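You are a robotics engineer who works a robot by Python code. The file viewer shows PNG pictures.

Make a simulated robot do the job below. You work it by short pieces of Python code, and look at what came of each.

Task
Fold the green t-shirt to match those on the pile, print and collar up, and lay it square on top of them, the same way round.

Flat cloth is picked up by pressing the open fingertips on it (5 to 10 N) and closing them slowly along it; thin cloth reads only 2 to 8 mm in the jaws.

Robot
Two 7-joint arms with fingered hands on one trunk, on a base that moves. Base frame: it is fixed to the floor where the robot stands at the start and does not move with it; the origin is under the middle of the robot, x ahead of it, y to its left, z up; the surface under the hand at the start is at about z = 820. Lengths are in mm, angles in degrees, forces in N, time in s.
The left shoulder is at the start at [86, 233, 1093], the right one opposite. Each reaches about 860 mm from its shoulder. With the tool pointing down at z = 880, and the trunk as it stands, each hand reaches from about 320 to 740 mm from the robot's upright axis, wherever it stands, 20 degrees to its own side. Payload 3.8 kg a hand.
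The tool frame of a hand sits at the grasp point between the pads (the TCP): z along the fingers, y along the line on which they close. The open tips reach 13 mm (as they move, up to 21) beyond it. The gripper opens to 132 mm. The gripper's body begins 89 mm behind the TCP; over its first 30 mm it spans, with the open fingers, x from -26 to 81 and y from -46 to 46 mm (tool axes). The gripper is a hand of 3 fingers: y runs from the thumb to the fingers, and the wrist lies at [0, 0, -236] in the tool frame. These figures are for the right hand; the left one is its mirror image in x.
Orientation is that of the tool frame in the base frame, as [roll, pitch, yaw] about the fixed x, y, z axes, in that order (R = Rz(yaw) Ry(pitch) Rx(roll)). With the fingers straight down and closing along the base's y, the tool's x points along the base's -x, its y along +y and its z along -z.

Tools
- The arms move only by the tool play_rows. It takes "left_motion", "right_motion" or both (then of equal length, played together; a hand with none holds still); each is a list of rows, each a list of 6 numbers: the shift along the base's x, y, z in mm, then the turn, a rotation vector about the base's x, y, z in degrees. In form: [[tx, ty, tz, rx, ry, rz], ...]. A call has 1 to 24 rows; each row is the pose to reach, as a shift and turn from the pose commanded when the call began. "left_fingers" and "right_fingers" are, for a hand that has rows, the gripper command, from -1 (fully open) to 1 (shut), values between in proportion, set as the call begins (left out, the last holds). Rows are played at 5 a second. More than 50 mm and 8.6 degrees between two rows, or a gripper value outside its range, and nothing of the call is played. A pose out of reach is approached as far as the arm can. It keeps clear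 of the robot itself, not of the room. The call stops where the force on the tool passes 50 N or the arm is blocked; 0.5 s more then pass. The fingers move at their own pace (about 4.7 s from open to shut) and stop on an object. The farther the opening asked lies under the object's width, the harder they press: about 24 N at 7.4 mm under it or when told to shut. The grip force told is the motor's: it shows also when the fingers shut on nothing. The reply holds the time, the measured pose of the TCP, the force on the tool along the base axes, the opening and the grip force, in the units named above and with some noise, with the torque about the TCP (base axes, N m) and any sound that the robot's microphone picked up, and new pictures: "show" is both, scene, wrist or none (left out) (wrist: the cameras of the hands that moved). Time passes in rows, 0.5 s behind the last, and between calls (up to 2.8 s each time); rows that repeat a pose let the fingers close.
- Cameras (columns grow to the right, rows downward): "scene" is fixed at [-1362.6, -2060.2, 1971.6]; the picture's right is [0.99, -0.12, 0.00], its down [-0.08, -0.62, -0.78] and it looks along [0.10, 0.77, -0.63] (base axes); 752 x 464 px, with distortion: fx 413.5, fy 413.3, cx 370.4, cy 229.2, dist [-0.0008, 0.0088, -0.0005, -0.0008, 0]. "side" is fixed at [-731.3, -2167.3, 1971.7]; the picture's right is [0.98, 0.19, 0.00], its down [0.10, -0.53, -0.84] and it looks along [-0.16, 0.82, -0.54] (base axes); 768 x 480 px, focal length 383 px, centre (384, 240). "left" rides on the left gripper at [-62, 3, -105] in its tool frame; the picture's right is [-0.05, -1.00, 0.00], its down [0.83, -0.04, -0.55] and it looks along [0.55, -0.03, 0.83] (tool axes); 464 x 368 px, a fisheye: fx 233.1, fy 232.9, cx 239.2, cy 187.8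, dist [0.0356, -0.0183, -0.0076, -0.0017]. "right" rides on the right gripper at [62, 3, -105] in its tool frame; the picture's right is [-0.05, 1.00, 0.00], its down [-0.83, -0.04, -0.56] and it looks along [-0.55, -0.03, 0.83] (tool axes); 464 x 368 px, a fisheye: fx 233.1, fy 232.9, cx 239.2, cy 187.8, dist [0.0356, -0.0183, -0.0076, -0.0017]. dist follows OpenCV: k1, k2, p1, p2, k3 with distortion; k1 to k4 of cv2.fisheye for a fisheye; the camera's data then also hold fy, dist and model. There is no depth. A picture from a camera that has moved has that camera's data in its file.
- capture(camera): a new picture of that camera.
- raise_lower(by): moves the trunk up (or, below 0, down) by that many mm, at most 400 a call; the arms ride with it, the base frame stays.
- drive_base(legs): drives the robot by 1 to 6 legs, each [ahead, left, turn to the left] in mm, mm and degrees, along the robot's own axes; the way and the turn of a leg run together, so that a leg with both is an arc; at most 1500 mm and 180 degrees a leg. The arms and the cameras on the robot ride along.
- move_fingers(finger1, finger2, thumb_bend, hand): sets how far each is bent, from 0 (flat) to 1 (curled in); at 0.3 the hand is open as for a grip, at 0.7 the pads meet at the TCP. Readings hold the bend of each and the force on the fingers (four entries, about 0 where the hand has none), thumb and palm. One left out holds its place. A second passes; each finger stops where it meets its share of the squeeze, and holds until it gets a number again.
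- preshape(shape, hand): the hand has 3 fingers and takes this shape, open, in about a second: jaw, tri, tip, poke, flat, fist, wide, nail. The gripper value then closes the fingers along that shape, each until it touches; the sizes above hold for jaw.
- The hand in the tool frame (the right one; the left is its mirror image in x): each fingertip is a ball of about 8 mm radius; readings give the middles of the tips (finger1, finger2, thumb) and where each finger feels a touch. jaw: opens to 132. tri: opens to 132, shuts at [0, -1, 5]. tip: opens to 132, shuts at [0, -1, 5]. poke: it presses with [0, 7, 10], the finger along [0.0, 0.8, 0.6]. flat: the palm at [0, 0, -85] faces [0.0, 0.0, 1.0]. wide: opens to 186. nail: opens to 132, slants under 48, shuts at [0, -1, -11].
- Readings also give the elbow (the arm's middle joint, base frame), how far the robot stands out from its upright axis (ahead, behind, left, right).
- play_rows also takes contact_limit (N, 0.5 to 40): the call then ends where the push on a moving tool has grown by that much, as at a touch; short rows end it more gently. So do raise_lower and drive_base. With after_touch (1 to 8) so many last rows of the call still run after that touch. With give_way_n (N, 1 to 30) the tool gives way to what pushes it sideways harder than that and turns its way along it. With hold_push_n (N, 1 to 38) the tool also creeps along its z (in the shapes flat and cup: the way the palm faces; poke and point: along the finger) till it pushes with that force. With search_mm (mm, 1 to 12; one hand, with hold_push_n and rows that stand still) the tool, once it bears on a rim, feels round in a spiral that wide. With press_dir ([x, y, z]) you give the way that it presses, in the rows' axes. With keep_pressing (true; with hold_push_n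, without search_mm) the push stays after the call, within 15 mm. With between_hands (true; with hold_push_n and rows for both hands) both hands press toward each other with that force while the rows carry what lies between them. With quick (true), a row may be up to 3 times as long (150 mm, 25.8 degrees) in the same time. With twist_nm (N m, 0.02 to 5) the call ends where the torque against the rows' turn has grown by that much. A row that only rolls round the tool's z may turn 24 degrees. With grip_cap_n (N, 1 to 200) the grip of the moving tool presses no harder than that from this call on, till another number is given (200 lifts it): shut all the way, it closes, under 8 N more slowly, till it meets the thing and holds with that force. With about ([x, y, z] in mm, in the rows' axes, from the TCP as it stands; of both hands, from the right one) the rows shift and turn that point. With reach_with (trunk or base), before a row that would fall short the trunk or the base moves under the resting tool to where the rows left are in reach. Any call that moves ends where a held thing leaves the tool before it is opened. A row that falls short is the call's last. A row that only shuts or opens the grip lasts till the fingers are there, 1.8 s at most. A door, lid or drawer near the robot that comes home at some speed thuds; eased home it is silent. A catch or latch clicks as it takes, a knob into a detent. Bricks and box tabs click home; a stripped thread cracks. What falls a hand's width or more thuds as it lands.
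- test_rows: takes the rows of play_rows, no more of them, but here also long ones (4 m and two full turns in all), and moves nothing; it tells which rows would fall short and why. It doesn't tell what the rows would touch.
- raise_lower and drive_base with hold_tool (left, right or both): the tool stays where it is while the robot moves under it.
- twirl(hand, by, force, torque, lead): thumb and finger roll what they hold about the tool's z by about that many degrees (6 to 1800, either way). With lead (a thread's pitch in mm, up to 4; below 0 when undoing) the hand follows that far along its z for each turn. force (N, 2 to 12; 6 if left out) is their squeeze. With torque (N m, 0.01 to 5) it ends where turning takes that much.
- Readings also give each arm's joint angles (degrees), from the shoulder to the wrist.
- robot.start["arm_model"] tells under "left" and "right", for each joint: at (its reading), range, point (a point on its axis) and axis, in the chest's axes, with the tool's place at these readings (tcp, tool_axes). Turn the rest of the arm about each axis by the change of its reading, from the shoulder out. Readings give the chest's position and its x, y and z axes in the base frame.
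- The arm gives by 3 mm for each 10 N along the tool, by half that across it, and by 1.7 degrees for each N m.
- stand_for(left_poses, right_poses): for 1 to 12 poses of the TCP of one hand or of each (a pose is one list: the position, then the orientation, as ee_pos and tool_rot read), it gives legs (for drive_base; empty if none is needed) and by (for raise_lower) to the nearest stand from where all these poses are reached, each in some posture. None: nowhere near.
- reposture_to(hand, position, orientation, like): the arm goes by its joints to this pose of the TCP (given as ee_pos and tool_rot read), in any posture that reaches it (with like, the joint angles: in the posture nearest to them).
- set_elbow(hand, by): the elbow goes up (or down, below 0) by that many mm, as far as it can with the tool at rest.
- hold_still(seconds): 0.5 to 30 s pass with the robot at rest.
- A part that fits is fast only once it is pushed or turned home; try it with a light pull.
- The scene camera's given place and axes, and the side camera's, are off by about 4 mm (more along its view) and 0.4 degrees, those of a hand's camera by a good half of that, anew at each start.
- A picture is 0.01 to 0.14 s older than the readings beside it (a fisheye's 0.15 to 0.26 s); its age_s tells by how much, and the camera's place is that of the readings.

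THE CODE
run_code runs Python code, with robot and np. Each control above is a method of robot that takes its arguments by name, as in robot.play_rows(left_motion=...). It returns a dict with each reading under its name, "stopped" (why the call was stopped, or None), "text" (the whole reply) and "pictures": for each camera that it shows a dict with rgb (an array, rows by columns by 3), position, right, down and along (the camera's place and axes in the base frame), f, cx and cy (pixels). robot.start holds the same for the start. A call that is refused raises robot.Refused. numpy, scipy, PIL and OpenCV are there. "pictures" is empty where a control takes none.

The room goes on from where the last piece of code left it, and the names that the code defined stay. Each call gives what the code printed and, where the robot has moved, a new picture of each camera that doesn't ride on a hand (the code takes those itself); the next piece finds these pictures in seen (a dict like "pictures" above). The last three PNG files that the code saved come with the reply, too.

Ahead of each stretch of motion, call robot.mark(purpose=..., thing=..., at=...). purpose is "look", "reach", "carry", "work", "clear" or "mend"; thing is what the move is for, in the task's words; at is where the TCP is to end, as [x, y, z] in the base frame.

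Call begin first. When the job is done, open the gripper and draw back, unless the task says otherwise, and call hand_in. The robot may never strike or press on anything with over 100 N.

Request:
begin()

```text
The code runs in /workdir/runs/start0.
clock: 0.0
left_ee_pos: [456.9, 101.6, 1017.7]
left_tool_rot: [179.8, -0.4, 179.9]
left_ft_force: [0.0, 0.0, 0.0]
left_moment: [0.0, 0.0, 0.0]
left_width: 131.8
left_gripper_force: 0.0
left_shape: jaw
left_bend: [0.3, 0.3, 0.3]
left_finger forces: [0.0, 0.0, 0.0, 0.0, 0.0, 0.0]
left_fingertips: [[-12.2, 74.7, 4.6], [12.4, 73.9, 4.6], [0.1, -75.4, 3.7]]
left_joint angles: [129.5, 60.9, -74.0, 104.5, -67.5, 97.3, -15.7]
left_elbow: [353.0, 377.0, 1205.9]
right_ee_pos: [442.6, -243.9, 1019.7]
right_tool_rot: [179.9, 0.0, -179.7]
right_ft_force: [0.0, 0.0, 0.0]
right_moment: [0.0, 0.0, 0.0]
right_width: 131.8
right_gripper_force: 0.1
right_shape: jaw
right_bend: [0.3, 0.3, 0.3]
right_finger forces: [0.0, 0.0, 0.2, 0.0, 0.1, 0.0]
right_fingertips: [[12.1, 74.4, 5.2], [-12.0, 73.9, 5.4], [0.3, -75.7, 3.9]]
right_joint angles: [133.3, 85.4, -83.2, 113.0, -65.1, 95.8, 147.0]
right_elbow: [260.0, -478.0, 1212.9]
trunk travel left (down, up): [-381.0, 101.0]
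robot x, y, heading: [-0.4, -1.1, -0.1]
stands out: [540.0, 280.0, 440.0, 550.0]
chest position: [39.7, -0.1, 1080.2]
chest axes: [[0.8976, 0.0, -0.4408], [0.0, 1.0, 0.0], [0.4408, 0.0, 0.8976]]
at 0 s; pictures: scene, side
```

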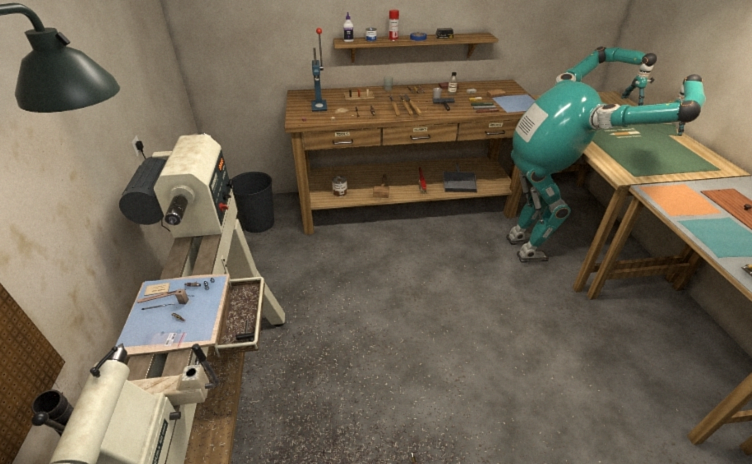

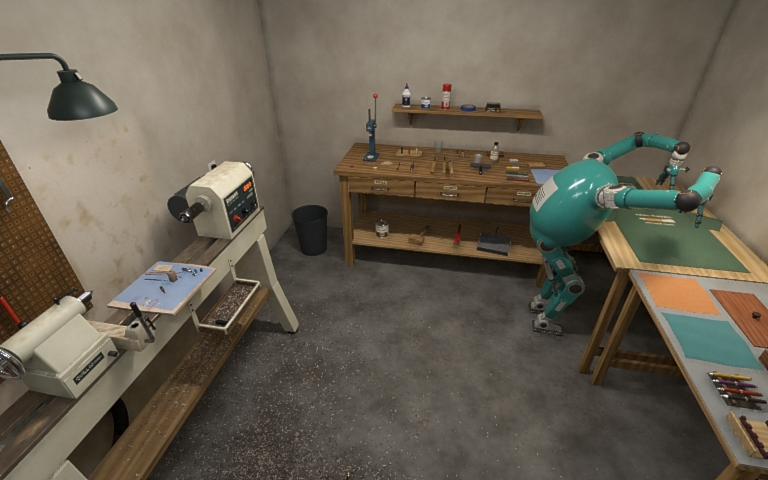

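```python
from PIL import Image
import cv2
print(robot.start.keys())
print(robot.start['pictures'].keys())
def save(p,name,scale=1,box=None):
    im=Image.fromarray(np.asarray(p['rgb']).astype(np.uint8))
    if box: im=im.crop(box)
    if scale!=1: im=im.resize((int(im.width*scale),int(im.height*scale)),Image.LANCZOS)
    im.save(name)
L=robot.capture(camera='left'); R=robot.capture(camera='right')
print(L['text']); print(L.keys())
pl=L['pictures']['left']; pr=R['pictures']['right']
print({k:v for k,v in pl.items() if k!='rgb'})
print({k:v for k,v in pr.items() if k!='rgb'})
save(pl,'l.png',2); save(pr,'r.png',2)
save(robot.start['pictures']['side'],'s.png',4,(540,120,768,330))
print(robot.start['arm_model'])
```

```text
dict_keys(['stopped', 'text', 'clock', 'left_ee_pos', 'left_tool_rot', 'left_ft_force', 'left_moment', 'left_width', 'left_gripper_force', 'left_shape', 'left_bend', 'left_finger forces', 'left_fingertips', 'left_joint angles', 'left_elbow', 'right_ee_pos', 'right_tool_rot', 'right_ft_force', 'right_moment', 'right_width', 'right_gripper_force', 'right_shape', 'right_bend', 'right_finger forces', 'right_fingertips', 'right_joint angles', 'right_elbow', 'trunk travel left (down, up)', 'robot x, y, heading', 'stands out', 'chest position', 'chest axes', 'pictures', 'arm_model'])
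dict_keys(['scene', 'right', 'left', 'side'])
taken
dict_keys(['stopped', 'text', 'taken', 'pictures'])
{'position': array([ 518.9,  104.4, 1122.6]), 'right': array([ 0.0495, -0.9988, -0.0034]), 'down': array([-0.8268, -0.0429,  0.5609]), 'along': array([-0.5604, -0.025 , -0.8279]), 'f': 233.1, 'cx': 239.2, 'cy': 187.8, 'fy': 232.9, 'dist': array([ 0.0356, -0.0183, -0.0076, -0.0017]), 'model': 'fisheye', 'age_s': 0.202}
{'position': array([ 379.9, -240.9, 1123.1]), 'right': array([0.048 , 0.9989, 0.0013]), 'down': array([ 0.831 , -0.0406,  0.5549]), 'along': array([ 0.5543, -0.0256, -0.8319]), 'f': 233.1, 'cx': 239.2, 'cy': 187.8, 'fy': 232.9, 'dist': array([ 0.0356, -0.0183, -0.0076, -0.0017]), 'model': 'fisheye', 'age_s': 0.226}
{'left': {'at': [129.53, 60.85, -73.99, 104.48, -67.53, 97.31, -15.71], 'range': [[-66.0, 170.0], [-23.0, 147.0], [-147.0, 147.0], [2.0, 144.0], [-164.0, 164.0], [-115.0, 115.0], [-172.0, 172.0]], 'point': [[20.0, 173.9, 0.0], [35.7, 233.0, 31.9], [89.7, 283.7, 94.2], [225.6, 376.6, 251.3], [261.8, 294.3, 294.4], [299.4, 100.9, 340.5], [323.4, 101.1, 291.0]], 'axis': [[0.0, -0.9553, -0.2955], [-0.6364, -0.228, 0.7369], [-0.558, -0.5236, -0.6439], [0.7586, -0.0074, -0.6515], [-0.1861, 0.9558, -0.2276], [0.8669, 0.2688, 0.4197], [-0.4349, -0.0034, 0.9005]], 'slides': [False, False, False, False, False, False, False], 'tcp': [402.2, 101.7, 127.7], 'tool_axes': [[-0.9005, 0.0021, -0.4349], [0.0004, 1.0, 0.004], [0.4349, 0.0034, -0.9005]]}, 'right': {'at': [133.28, 85.36, -83.25, 112.98, -65.09, 95.75, 147.02], 'range': [[-66.0, 170.0], [-23.0, 147.0], [-147.0, 147.0], [2.0, 144.0], [-164.0, 164.0], [-115.0, 115.0], [-172.0, 172.0]], 'point': [[20.0, -173.9, 0.0], [34.9, -232.8, 32.8], [61.0, -311.2, 82.9], [139.6, -477.7, 216.9], [195.5, -413.5, 268.9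], [284.1, -244.2, 335.4], [308.4, -244.1, 286.0]], 'axis': [[0.0, -0.9553, 0.2955], [0.6855, -0.2151, -0.6955], [0.2708, -0.8115, 0.5179], [-0.7603, 0.1497, 0.6321], [0.4379, 0.8369, 0.3285], [-0.7554, 0.5406, -0.3703], [0.4412, 0.0017, -0.8974]], 'slides': [False, False, False, False, False, False, False], 'tcp': [388.4, -243.8, 123.3], 'tool_axes': [[-0.8974, -0.0045, -0.4412], [-0.0047, 1.0, -0.0005], [0.4412, 0.0017, -0.8974]]}}
at 0 s; pictures: l.png, r.png, s.png
```

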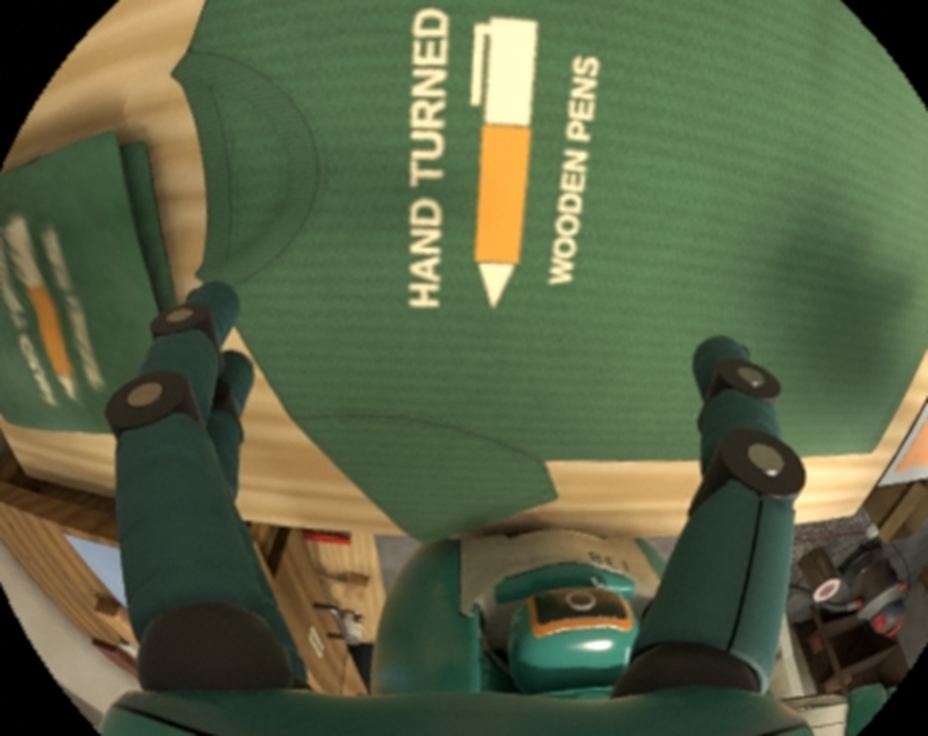

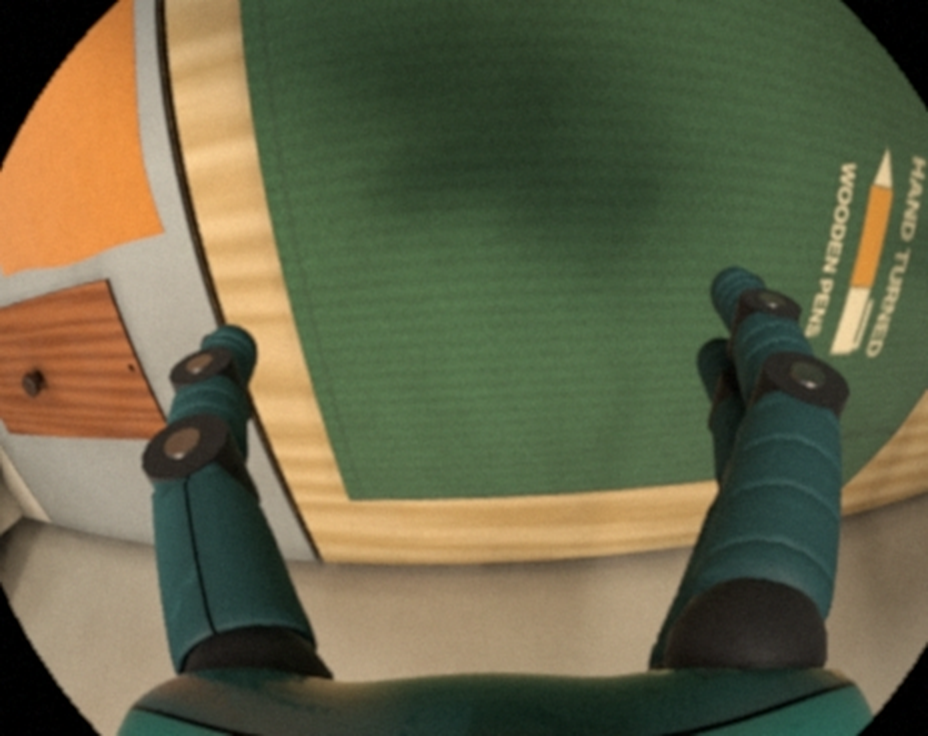

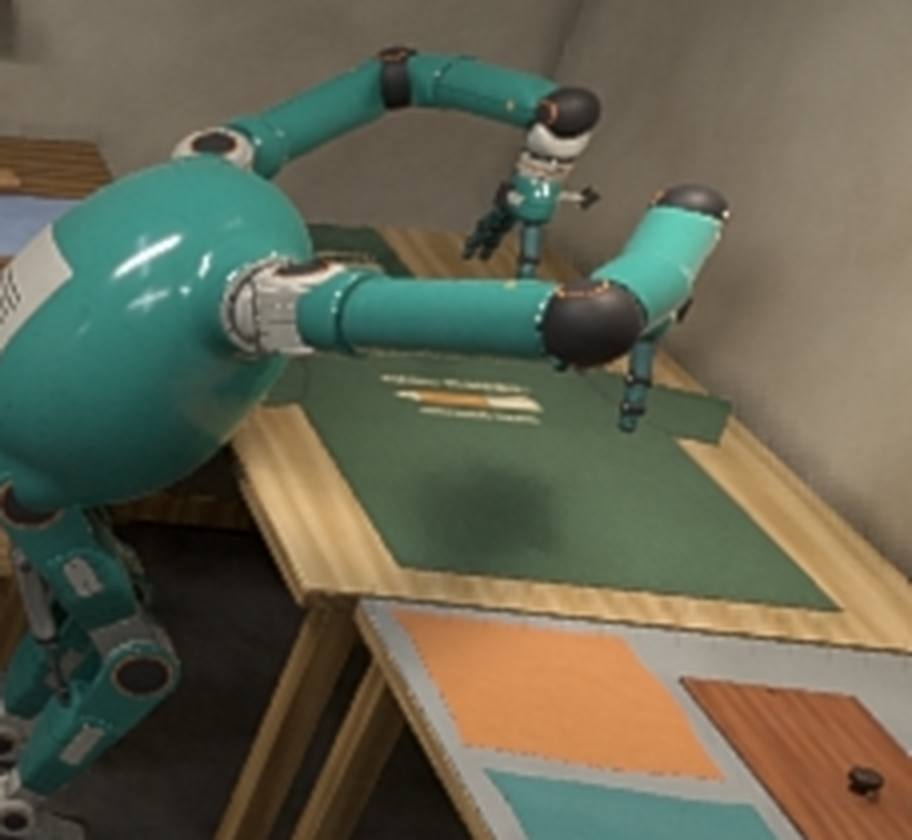

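```python
def proj(p,P):
    P=np.asarray(P,float); d=P-np.asarray(p['position'])
    x=d@np.asarray(p['right']); y=d@np.asarray(p['down']); z=d@np.asarray(p['along'])
    fx=p['f']; fy=p.get('fy',fx)
    if p.get('model')=='fisheye':
        r=np.hypot(x,y); th=np.arctan2(r,z); k=p['dist']
        td=th*(1+k[0]*th**2+k[1]*th**4+k[2]*th**6+k[3]*th**8)
        s=td/np.maximum(r,1e-9); u=fx*x*s+p['cx']; v=fy*y*s+p['cy']
        ok=th<1.35
    else:
        a=x/z;b=y/z
        if 'dist' in p and p['dist'] is not None:
            k1,k2,p1,p2,k3=p['dist']; r2=a*a+b*b; c=1+k1*r2+k2*r2*r2+k3*r2**3
            a,b=a*c+2*p1*a*b+p2*(r2+2*a*a), b*c+p1*(r2+2*b*b)+2*p2*a*b
        u=fx*a+p['cx']; v=fy*b+p['cy']; ok=z>0
    return u,v,ok
def ray(p,u,v):
    fx=p['f']; fy=p.get('fy',fx)
    a=(u-p['cx'])/fx; b=(v-p['cy'])/fy
    if p.get('model')=='fisheye':
        td=np.hypot(a,b); th=td; k=p['dist']
        for i in range(30): th=td/(1+k[0]*th**2+k[1]*th**4+k[2]*th**6+k[3]*th**8)
        d=np.array([a/td*np.sin(th),b/td*np.sin(th),np.cos(th)])
    else:
        if 'dist' in p and p['dist'] is not None:
            q=cv2.undistortPoints(np.array([[[u,v]]],float),np.array([[fx,0,p['cx']],[0,fy,p['cy']],[0,0,1]]),np.array(p['dist']))[0,0]; a,b=q
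        d=np.array([a,b,1.]); d/=np.linalg.norm(d)
    return d[0]*np.asarray(p['right'])+d[1]*np.asarray(p['down'])+d[2]*np.asarray(p['along'])
def hit(p,u,v,z=820):
    d=ray(p,u,v); o=np.asarray(p['position']); return o+d*(z-o[2])/d[2]
def ortho(p,name=None,z=820,xr=(100,950),yr=(-550,750),s=1.0,grid=100,gain=1.0):
    # picture: up = +x, left = +y
    xs=np.arange(xr[1],xr[0],-1/s); ys=np.arange(yr[1],yr[0],-1/s)
    X,Y=np.meshgrid(xs,ys,indexing='ij')
    u,v,ok=proj(p,np.stack([X,Y,np.full_like(X,z)],-1))
    im=cv2.remap(np.asarray(p['rgb']).astype(np.uint8),u.astype(np.float32),v.astype(np.float32),cv2.INTER_CUBIC)
    im[~ok]=0
    im=np.clip(im.astype(float)*gain,0,255).astype(np.uint8)
    if grid:
        ov=im.copy()
        for x in range(int(np.ceil(xr[0]/grid)*grid),int(xr[1]),grid):
            r=int(round((xr[1]-x)*s)); cv2.line(ov,(0,r),(im.shape[1],r),(255,255,255),1); cv2.putText(im,str(x),(2,r-2),0,0.45,(255,255,0),1);cv2.putText(ov,str(x),(2,r-2),0,0.45,(255,255,0),1)
        for y in range(int(np.ceil(yr[0]/grid)*grid),int(yr[1]),grid):
            c=int(round((yr[1]-y)*s)); cv2.line(ov,(c,0),(c,im.shape[0]),(255,255,255),1); cv2.putText(im,str(y),(c+2,12),0,0.45,(255,255,0),1);cv2.putText(ov,str(y),(c+2,12),0,0.45,(255,255,0),1)
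        im=cv2.addWeighted(im,0.75,ov,0.25,0)
    if name: Image.fromarray(im).save(name)
    return im
S0=robot.start['pictures']
ortho(pl,'ol.png'); ortho(pr,'or.png'); ortho(S0['side'],'os.png')
print({k:v for k,v in S0['side'].items() if k!='rgb'});print({k:v for k,v in S0['scene'].items() if k!='rgb'})
```

```text
{'position': array([ -731.3, -2167.3,  1971.7]), 'right': array([0.9812, 0.1927, 0.    ]), 'down': array([ 0.1047, -0.5328, -0.8397]), 'along': array([-0.1619,  0.824 , -0.543 ]), 'f': 382.9, 'cx': 384.0, 'cy': 240.0, 'age_s': 0.069}
{'position': array([-1362.6, -2060.2,  1971.6]), 'right': array([ 0.9922, -0.1248,  0.    ]), 'down': array([-0.0781, -0.6208, -0.78  ]), 'along': array([ 0.0973,  0.7739, -0.6257]), 'f': 413.5, 'cx': 370.4, 'cy': 229.2, 'fy': 413.3, 'dist': array([-0.0008,  0.0088, -0.0005, -0.0008,  0.    ]), 'model': 'radial', 'age_s': 0.044}
at 0 s; pictures: ol.png, or.png, os.png
```

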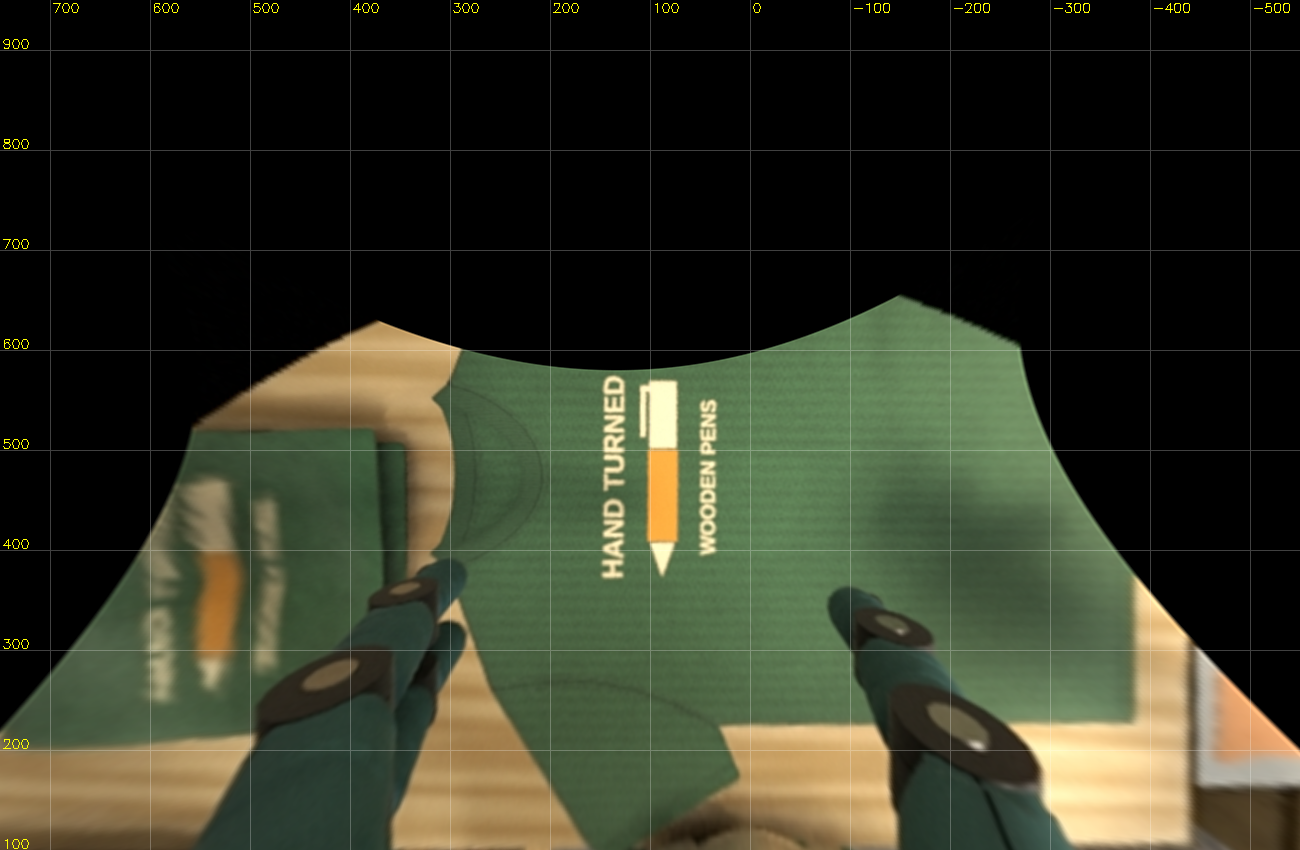

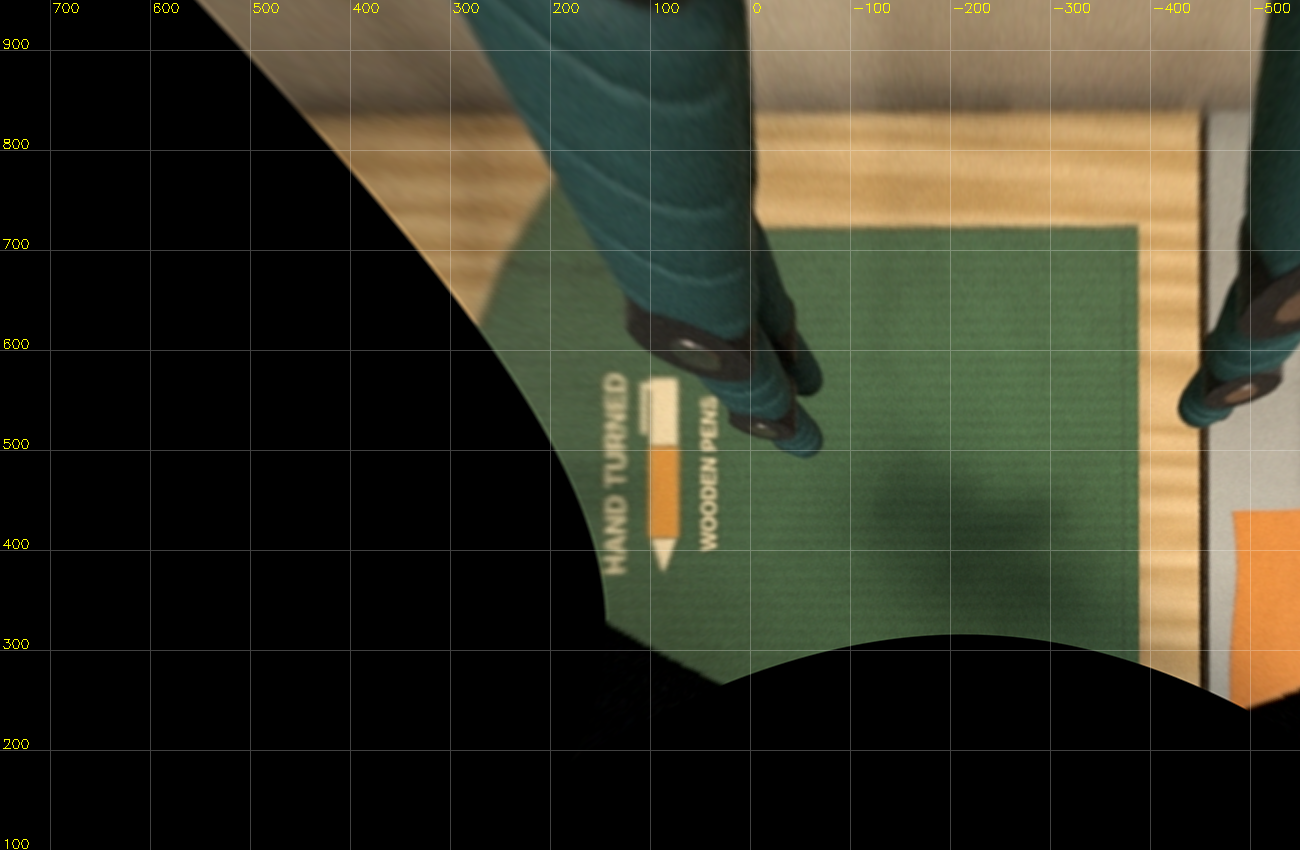

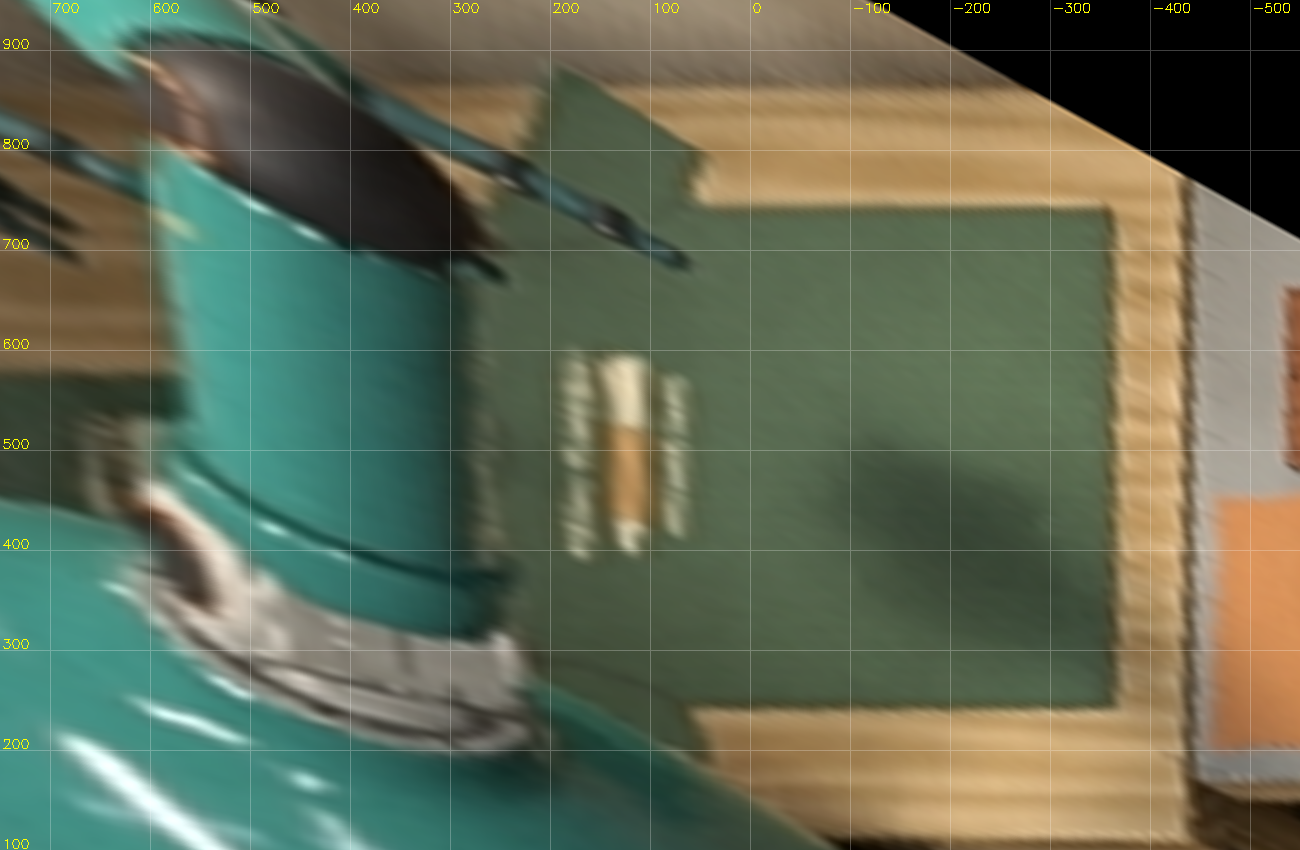

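```python
ortho(pl,'a.png',z=842,xr=(150,620),yr=(150,800),s=2,gain=1.5,grid=50)
save(S0['scene'],'b.png',6,(570,70,752,200))
im=ortho(S0['side'],'c.png',z=842,xr=(0,950),yr=(200,1300),gain=1.6)
```

```text
at 0 s; pictures: a.png, b.png, c.png
```

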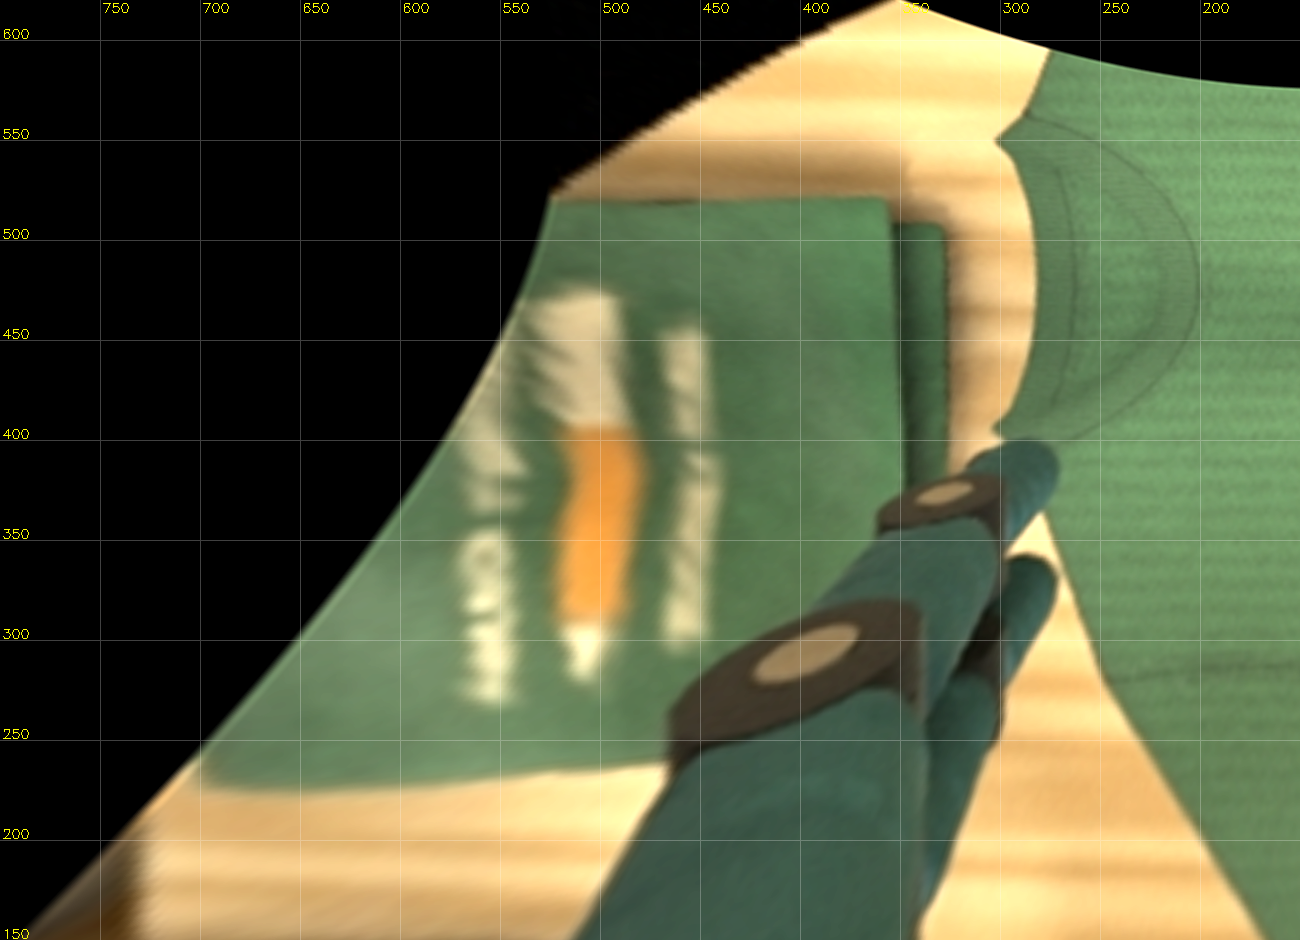

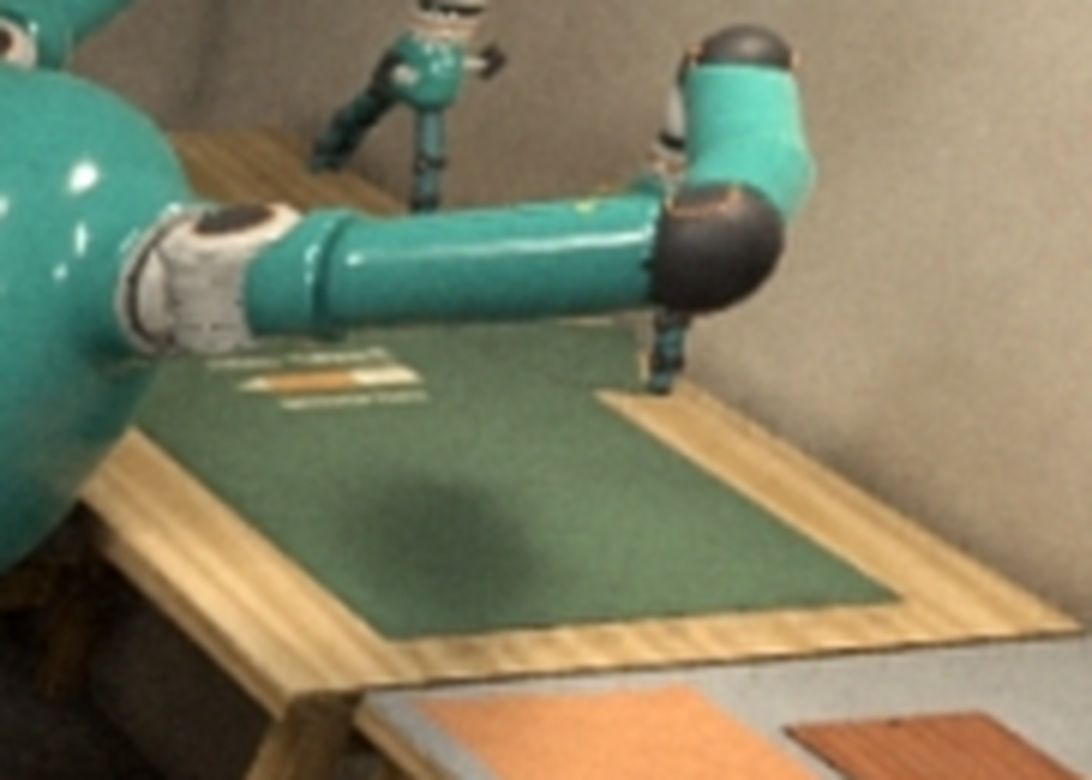

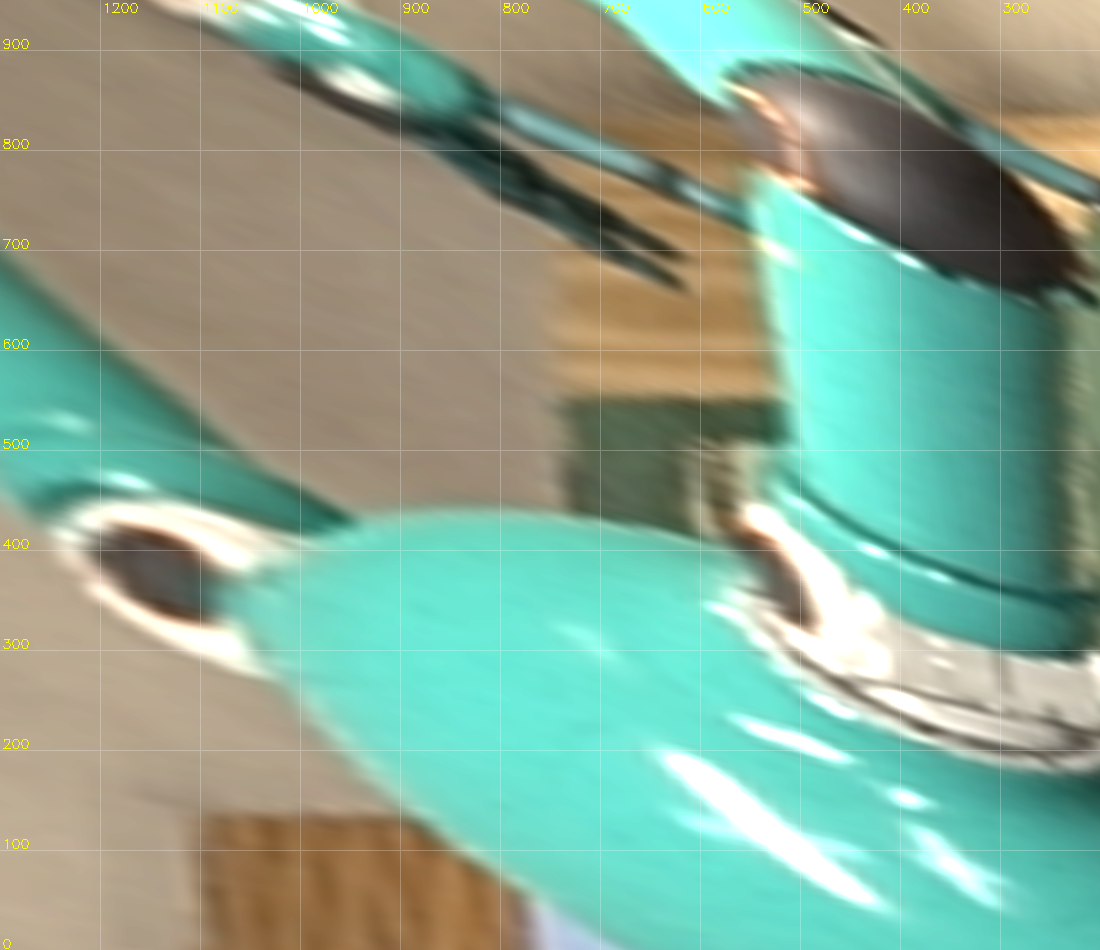

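```python
import os
print(os.cpu_count())
save(S0['side'],'a.png',5,(500,130,720,390))
save(S0['scene'],'b.png',5,(480,40,720,310))
save(pl,'c.png',4,(150,230,400,368))
```

```text
2
at 0 s; pictures: a.png, b.png, c.png
```

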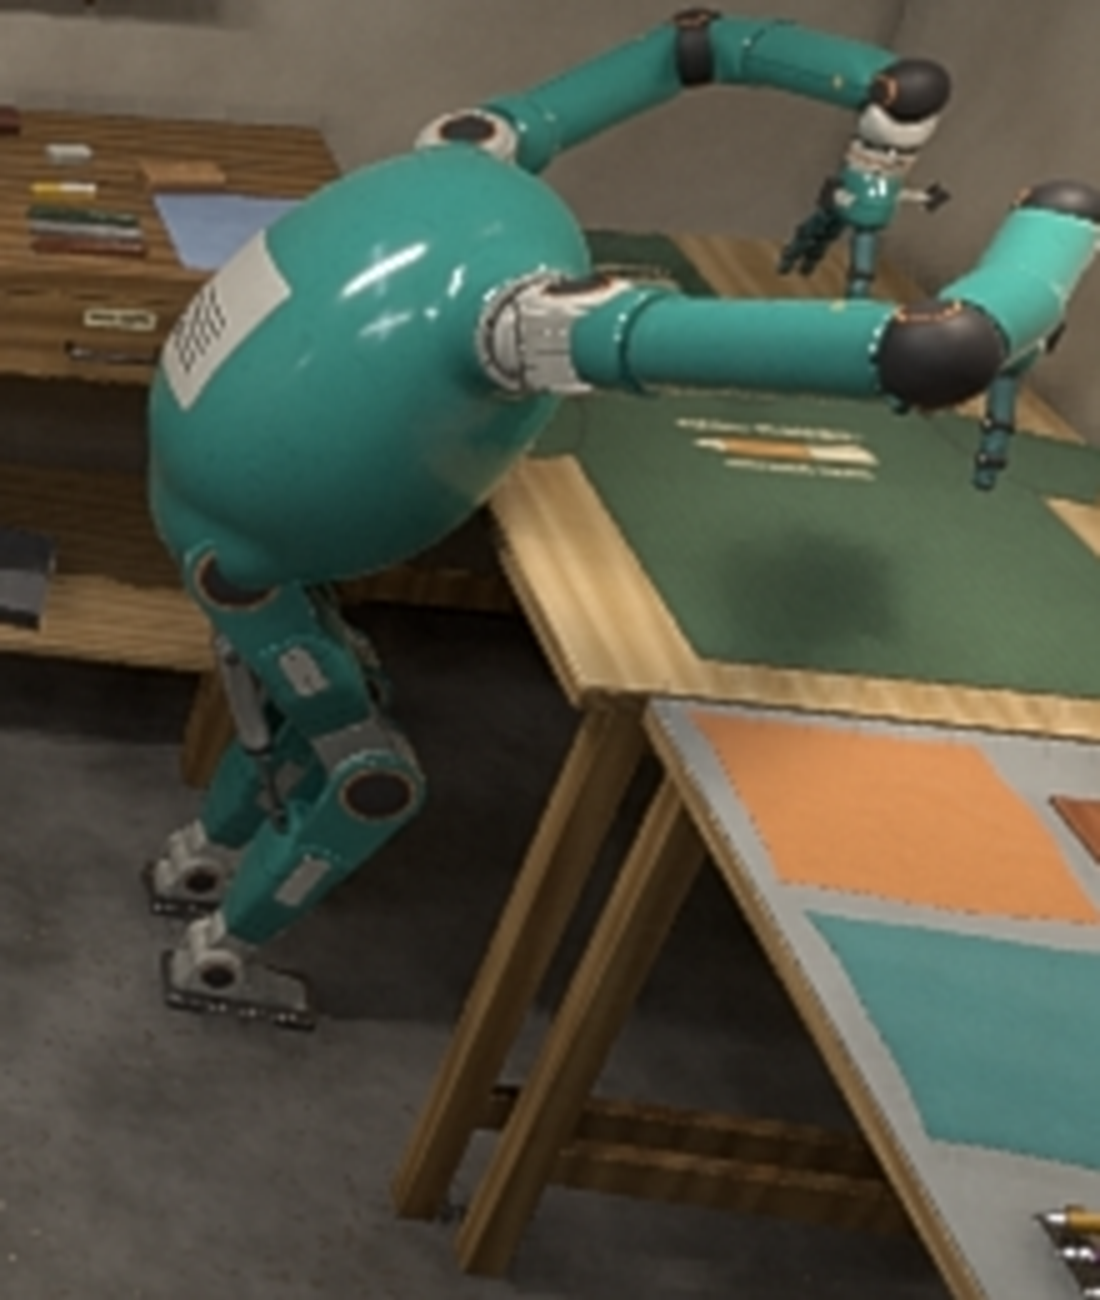

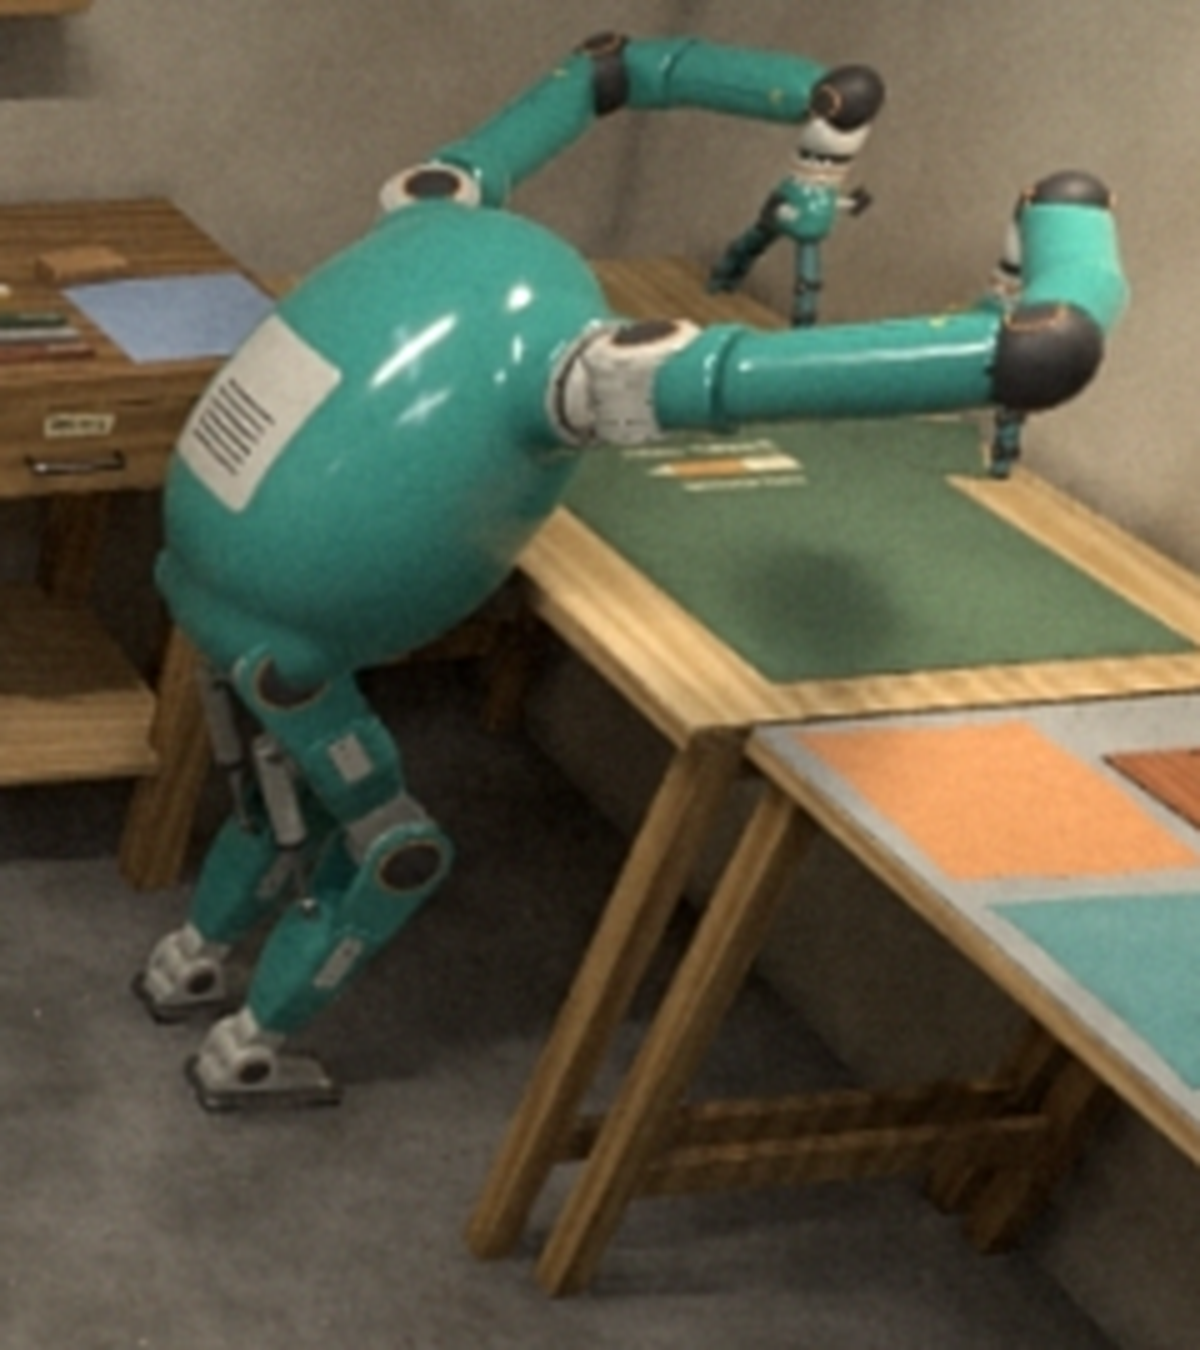

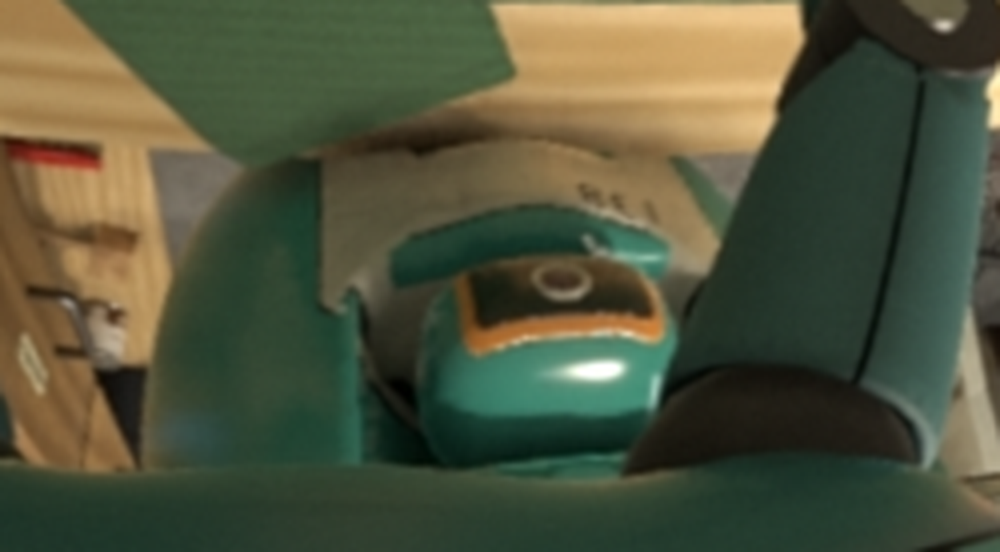

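```python
from scipy.optimize import least_squares
from scipy.spatial.transform import Rotation as Rot
import copy
def refit(p,P,uv):
    def mk(x):
        q=dict(p); Rr=Rot.from_rotvec(np.radians(x[:3])).as_matrix()
        for k in('right','down','along'): q[k]=Rr@np.asarray(p[k])
        q['position']=np.asarray(p['position'])+x[3:]; return q
    def f(x):
        u,v,_=proj(mk(x),P); return np.r_[(u-uv[:,0])/0.4,(v-uv[:,1])/0.4,x[:3]/0.4,x[3:]/5]
    r=least_squares(f,np.zeros(6)); print(r.x.round(2),r.fun.round(1)); return mk(r.x)
Pk=np.array([[227,-384,820],[725,-388,820],[375,88,820],[723,30,820],[105,-443,820]],float)
sideuv=np.array([[698,657],[0,0],[693,442],[1045,501],[582,688]])/5+[500,130]-0.5
sideuv[1]=np.array([840,609])/4+[540,120]-0.5
sceneuv=np.array([[778,683],[0,0],[648,472],[946,478],[695,727]])/5+[480,40]-0.5
sceneuv[1]=np.array([905,601])/6+[570,70]-0.5
CS=refit(S0['side'],Pk,sideuv); CC=refit(S0['scene'],Pk,sceneuv)
def fix(p,name):
    q=dict(CS if name=='side' else CC); q['rgb']=p['rgb']; return q
sil_s=np.array([(150,420),(165,350),(200,290),(260,230),(330,180),(500,160),(560,200),(590,260),(555,410),(520,460),(480,505),(420,555),(350,578)])/5+[500,130]-.5
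sil_c=np.array([(165,520),(180,445),(220,370),(280,305),(340,250),(520,215),(575,255),(605,310),(580,460),(550,515),(510,570),(450,625),(380,662)])/5+[480,40]-.5
sil_l=np.array([(145,440),(155,330),(190,230),(250,172),(700,190),(740,260)])/4+[150,230]-.5
rays=[(CS['position'],ray(CS,*q)) for q in sil_s]+[(CC['position'],ray(CC,*q)) for q in sil_c]+[(pl['position'],ray(pl,*q)) for q in sil_l]
def ef(x):
    c=np.array([x[0],0,x[1]]); A=np.diag(1/x[2:5])@Rot.from_euler('y',x[5],degrees=True).as_matrix().T
    out=[]
    for o,d in rays:
        o2=A@(o-c); d2=A@d; d2/=np.linalg.norm(d2); out.append(200*(np.linalg.norm(o2-d2*(o2@d2))-1))
    return np.array(out)
r=least_squares(ef,np.array([-30,950,190,200,300,26.])); print(r.x.round(0),r.fun.round(0)); EGG=r.x
ph,th=np.meshgrid(np.linspace(0,np.pi,200),np.linspace(0,2*np.pi,200))
E=np.stack([np.sin(ph)*np.cos(th)*EGG[2],np.sin(ph)*np.sin(th)*EGG[3],np.cos(ph)*EGG[4]],-1).reshape(-1,3)@Rot.from_euler('y',EGG[5],degrees=True).as_matrix().T+[EGG[0],0,EGG[1]]
for z in range(700,1300,50):
    m=abs(E[:,2]-z)<5
    if m.any(): print(z,E[m,0].min().round(),E[m,0].max().round(),E[m,1].max().round())
for a in (0,15,30,45):
    m=(E[:,2]<825)&(E[:,2]>760); print(a,(E[m,:2]@[np.cos(np.radians(a)),np.sin(np.radians(a))]).max())
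def tri(a,b):
    (o1,d1),(o2,d2)=a,b; A=np.array([d1,-d2]).T; t=np.linalg.lstsq(A,o2-o1,rcond=None)[0]; return (o1+t[0]*d1+o2+t[1]*d2)/2
for n,s,c in [('leg foot',(420,1215),(490,1255)),('knee',(378,795),(412,865)),('toe',(315,1025),(340,1100))]:
    print(n,tri((CS['position'],ray(CS,*(np.array(s)/5+[500,130]-.5))),(CC['position'],ray(CC,*(np.array(c)/5+[480,40]-.5)))).round())
```

```text
[-0.22  0.33  0.01  0.25 -4.87  6.51] [-1.1  3.6 -0.9 -3.   0.8  1.1  3.2  1.3 -2.1 -3.9 -0.5  0.8  0.   0.1
 -1.   1.3]
[-0.26  0.24  0.09 -6.88  0.25  3.74] [-3.3  4.   0.  -1.6  0.1  0.4  1.   1.1 -0.1 -2.3 -0.7  0.6  0.2 -1.4
  0.1  0.7]
[-52. 914. 195. 204. 287.  24.] [ -5.   2.   3.  -1.   2.   0.   2.   5.   2.   1.   2.   7.  -1.  -1.
   2.   1.  -5.   1.  -2.  -3.   1.  -2.  -2.  -0.   0.  -3.  -2.   4.
  11.   4.  -7. -17.]
700 -229.0 34.0 131.0
750 -253.0 77.0 166.0
800 -263.0 111.0 187.0
850 -265.0 134.0 199.0
900 -259.0 151.0 204.0
950 -248.0 159.0 203.0
1000 -229.0 161.0 195.0
1050 -201.0 157.0 179.0
1100 -164.0 142.0 153.0
1150 -109.0 109.0 109.0
0 121.62827794798307
15 123.46302895118224
30 131.33885309732642
45 142.27396905859524
leg foot [ 177. -414.  -20.]
knee [  72. -146.  420.]
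toe [  95. -140.   11.]
at 0 s; pictures: none, as the robot has not moved
```

```python
def RPY(r): return Rot.from_euler('xyz',r,degrees=True)
DOWN=RPY([180,0,180])
def ori(yaw=0,tx=0,ty=0):
    # yaw about z from the start orientation; tx>0: fingers point to +x ; ty>0: fingers point to +y
    return Rot.from_rotvec(np.radians([ty,-tx,0]))*Rot.from_euler('z',yaw,degrees=True)*DOWN
ST={k:v for k,v in robot.start.items()}
CMD={h:(np.array(ST[h+'_ee_pos'],float),RPY(ST[h+'_tool_rot'])) for h in('left','right')}
def rows(h,poses,base=None):
    p0,R0=base or CMD[h]
    return [list(map(float,np.r_[np.array(p)-p0,np.degrees((R*R0.inv()).as_rotvec())])) for p,R in poses]
def test(Lp=None,Rp=None):
    kw={}
    if Lp: kw['left_motion']=rows('left',Lp)
    if Rp: kw['right_motion']=rows('right',Rp)
    try:
        r=robot.test_rows(**kw); print(r['text']); return r
    except robot.Refused as e: print('REF',e)
print(ori(0,30,0).as_matrix()[:,2],ori(0,0,30).as_matrix()[:,2])
for xn,xf in[(300,650),(270,665),(250,690)]:
    print('==',xn,xf)
    r=test([((xn,-42,900),ori()),((xn,-42,832),ori())],[((xf,-42,900),ori()),((xf,-42,832),ori())])
print(r)
```

```text
[ 5.00000000e-01  1.22464680e-16 -8.66025404e-01] [ 1.23259516e-32  5.00000000e-01 -8.66025404e-01]
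== 300 650
every row is in reach
left fingertips at the last pose, as now bent (base frame): [[312.0, 32.0, 827.0], [288.0, 32.0, 827.0], [300.0, -117.0, 828.0]]
right fingertips at the last pose, as now bent (base frame): [[638.0, 32.0, 827.0], [662.0, 32.0, 827.0], [650.0, -117.0, 828.0]]
== 270 665
every row is in reach
left fingertips at the last pose, as now bent (base frame): [[282.0, 32.0, 827.0], [258.0, 32.0, 827.0], [270.0, -117.0, 828.0]]
right fingertips at the last pose, as now bent (base frame): [[653.0, 32.0, 827.0], [677.0, 32.0, 827.0], [665.0, -117.0, 828.0]]
== 250 690
right hand would fall short: row 1, 2 (row 1: the arm is stretched; short by 14.0 mm and 0.0 degrees; the last pose is in reach with the trunk moved by -50.0 mm; with reach_with the robot looks for a place from which the rows are in reach)
left fingertips at the last pose, as now bent (base frame): [[262.0, 32.0, 827.0], [238.0, 32.0, 827.0], [250.0, -117.0, 828.0]]
right fingertips at the last pose, as now bent (base frame): [[678.0, 32.0, 827.0], [702.0, 32.0, 827.0], [690.0, -117.0, 828.0]]
{'stopped': None, 'text': 'right hand would fall short: row 1, 2 (row 1: the arm is stretched; short by 14.0 mm and 0.0 degrees; the last pose is in reach with the trunk moved by -50.0 mm; with reach_with the robot looks for a place from which the rows are in reach)\nleft fingertips at the last pose, as now bent (base frame): [[262.0, 32.0, 827.0], [238.0, 32.0, 827.0], [250.0, -117.0, 828.0]]\nright fingertips at the last pose, as now bent (base frame): [[678.0, 32.0, 827.0], [702.0, 32.0, 827.0], [690.0, -117.0, 828.0]]', 'right hand would fall short': 'row 1, 2 (row 1: the arm is stretched; short by 14.0 mm and 0.0 degrees; the last pose is in reach with the trunk moved by -50.0 mm; with reach_with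 the robot looks for a place from which the rows are in reach)', 'left fingertips at the last pose, as now bent (base frame)': [[262.0, 32.0, 827.0], [238.0, 32.0, 827.0], [250.0, -117.0, 828.0]], 'right fingertips at the last pose, as now bent (base frame)': [[678.0, 32.0, 827.0], [702.0, 32.0, 827.0], [690.0, -117.0, 828.0]], 'pictures': {}}
at 0 s; pictures: scene, side
```

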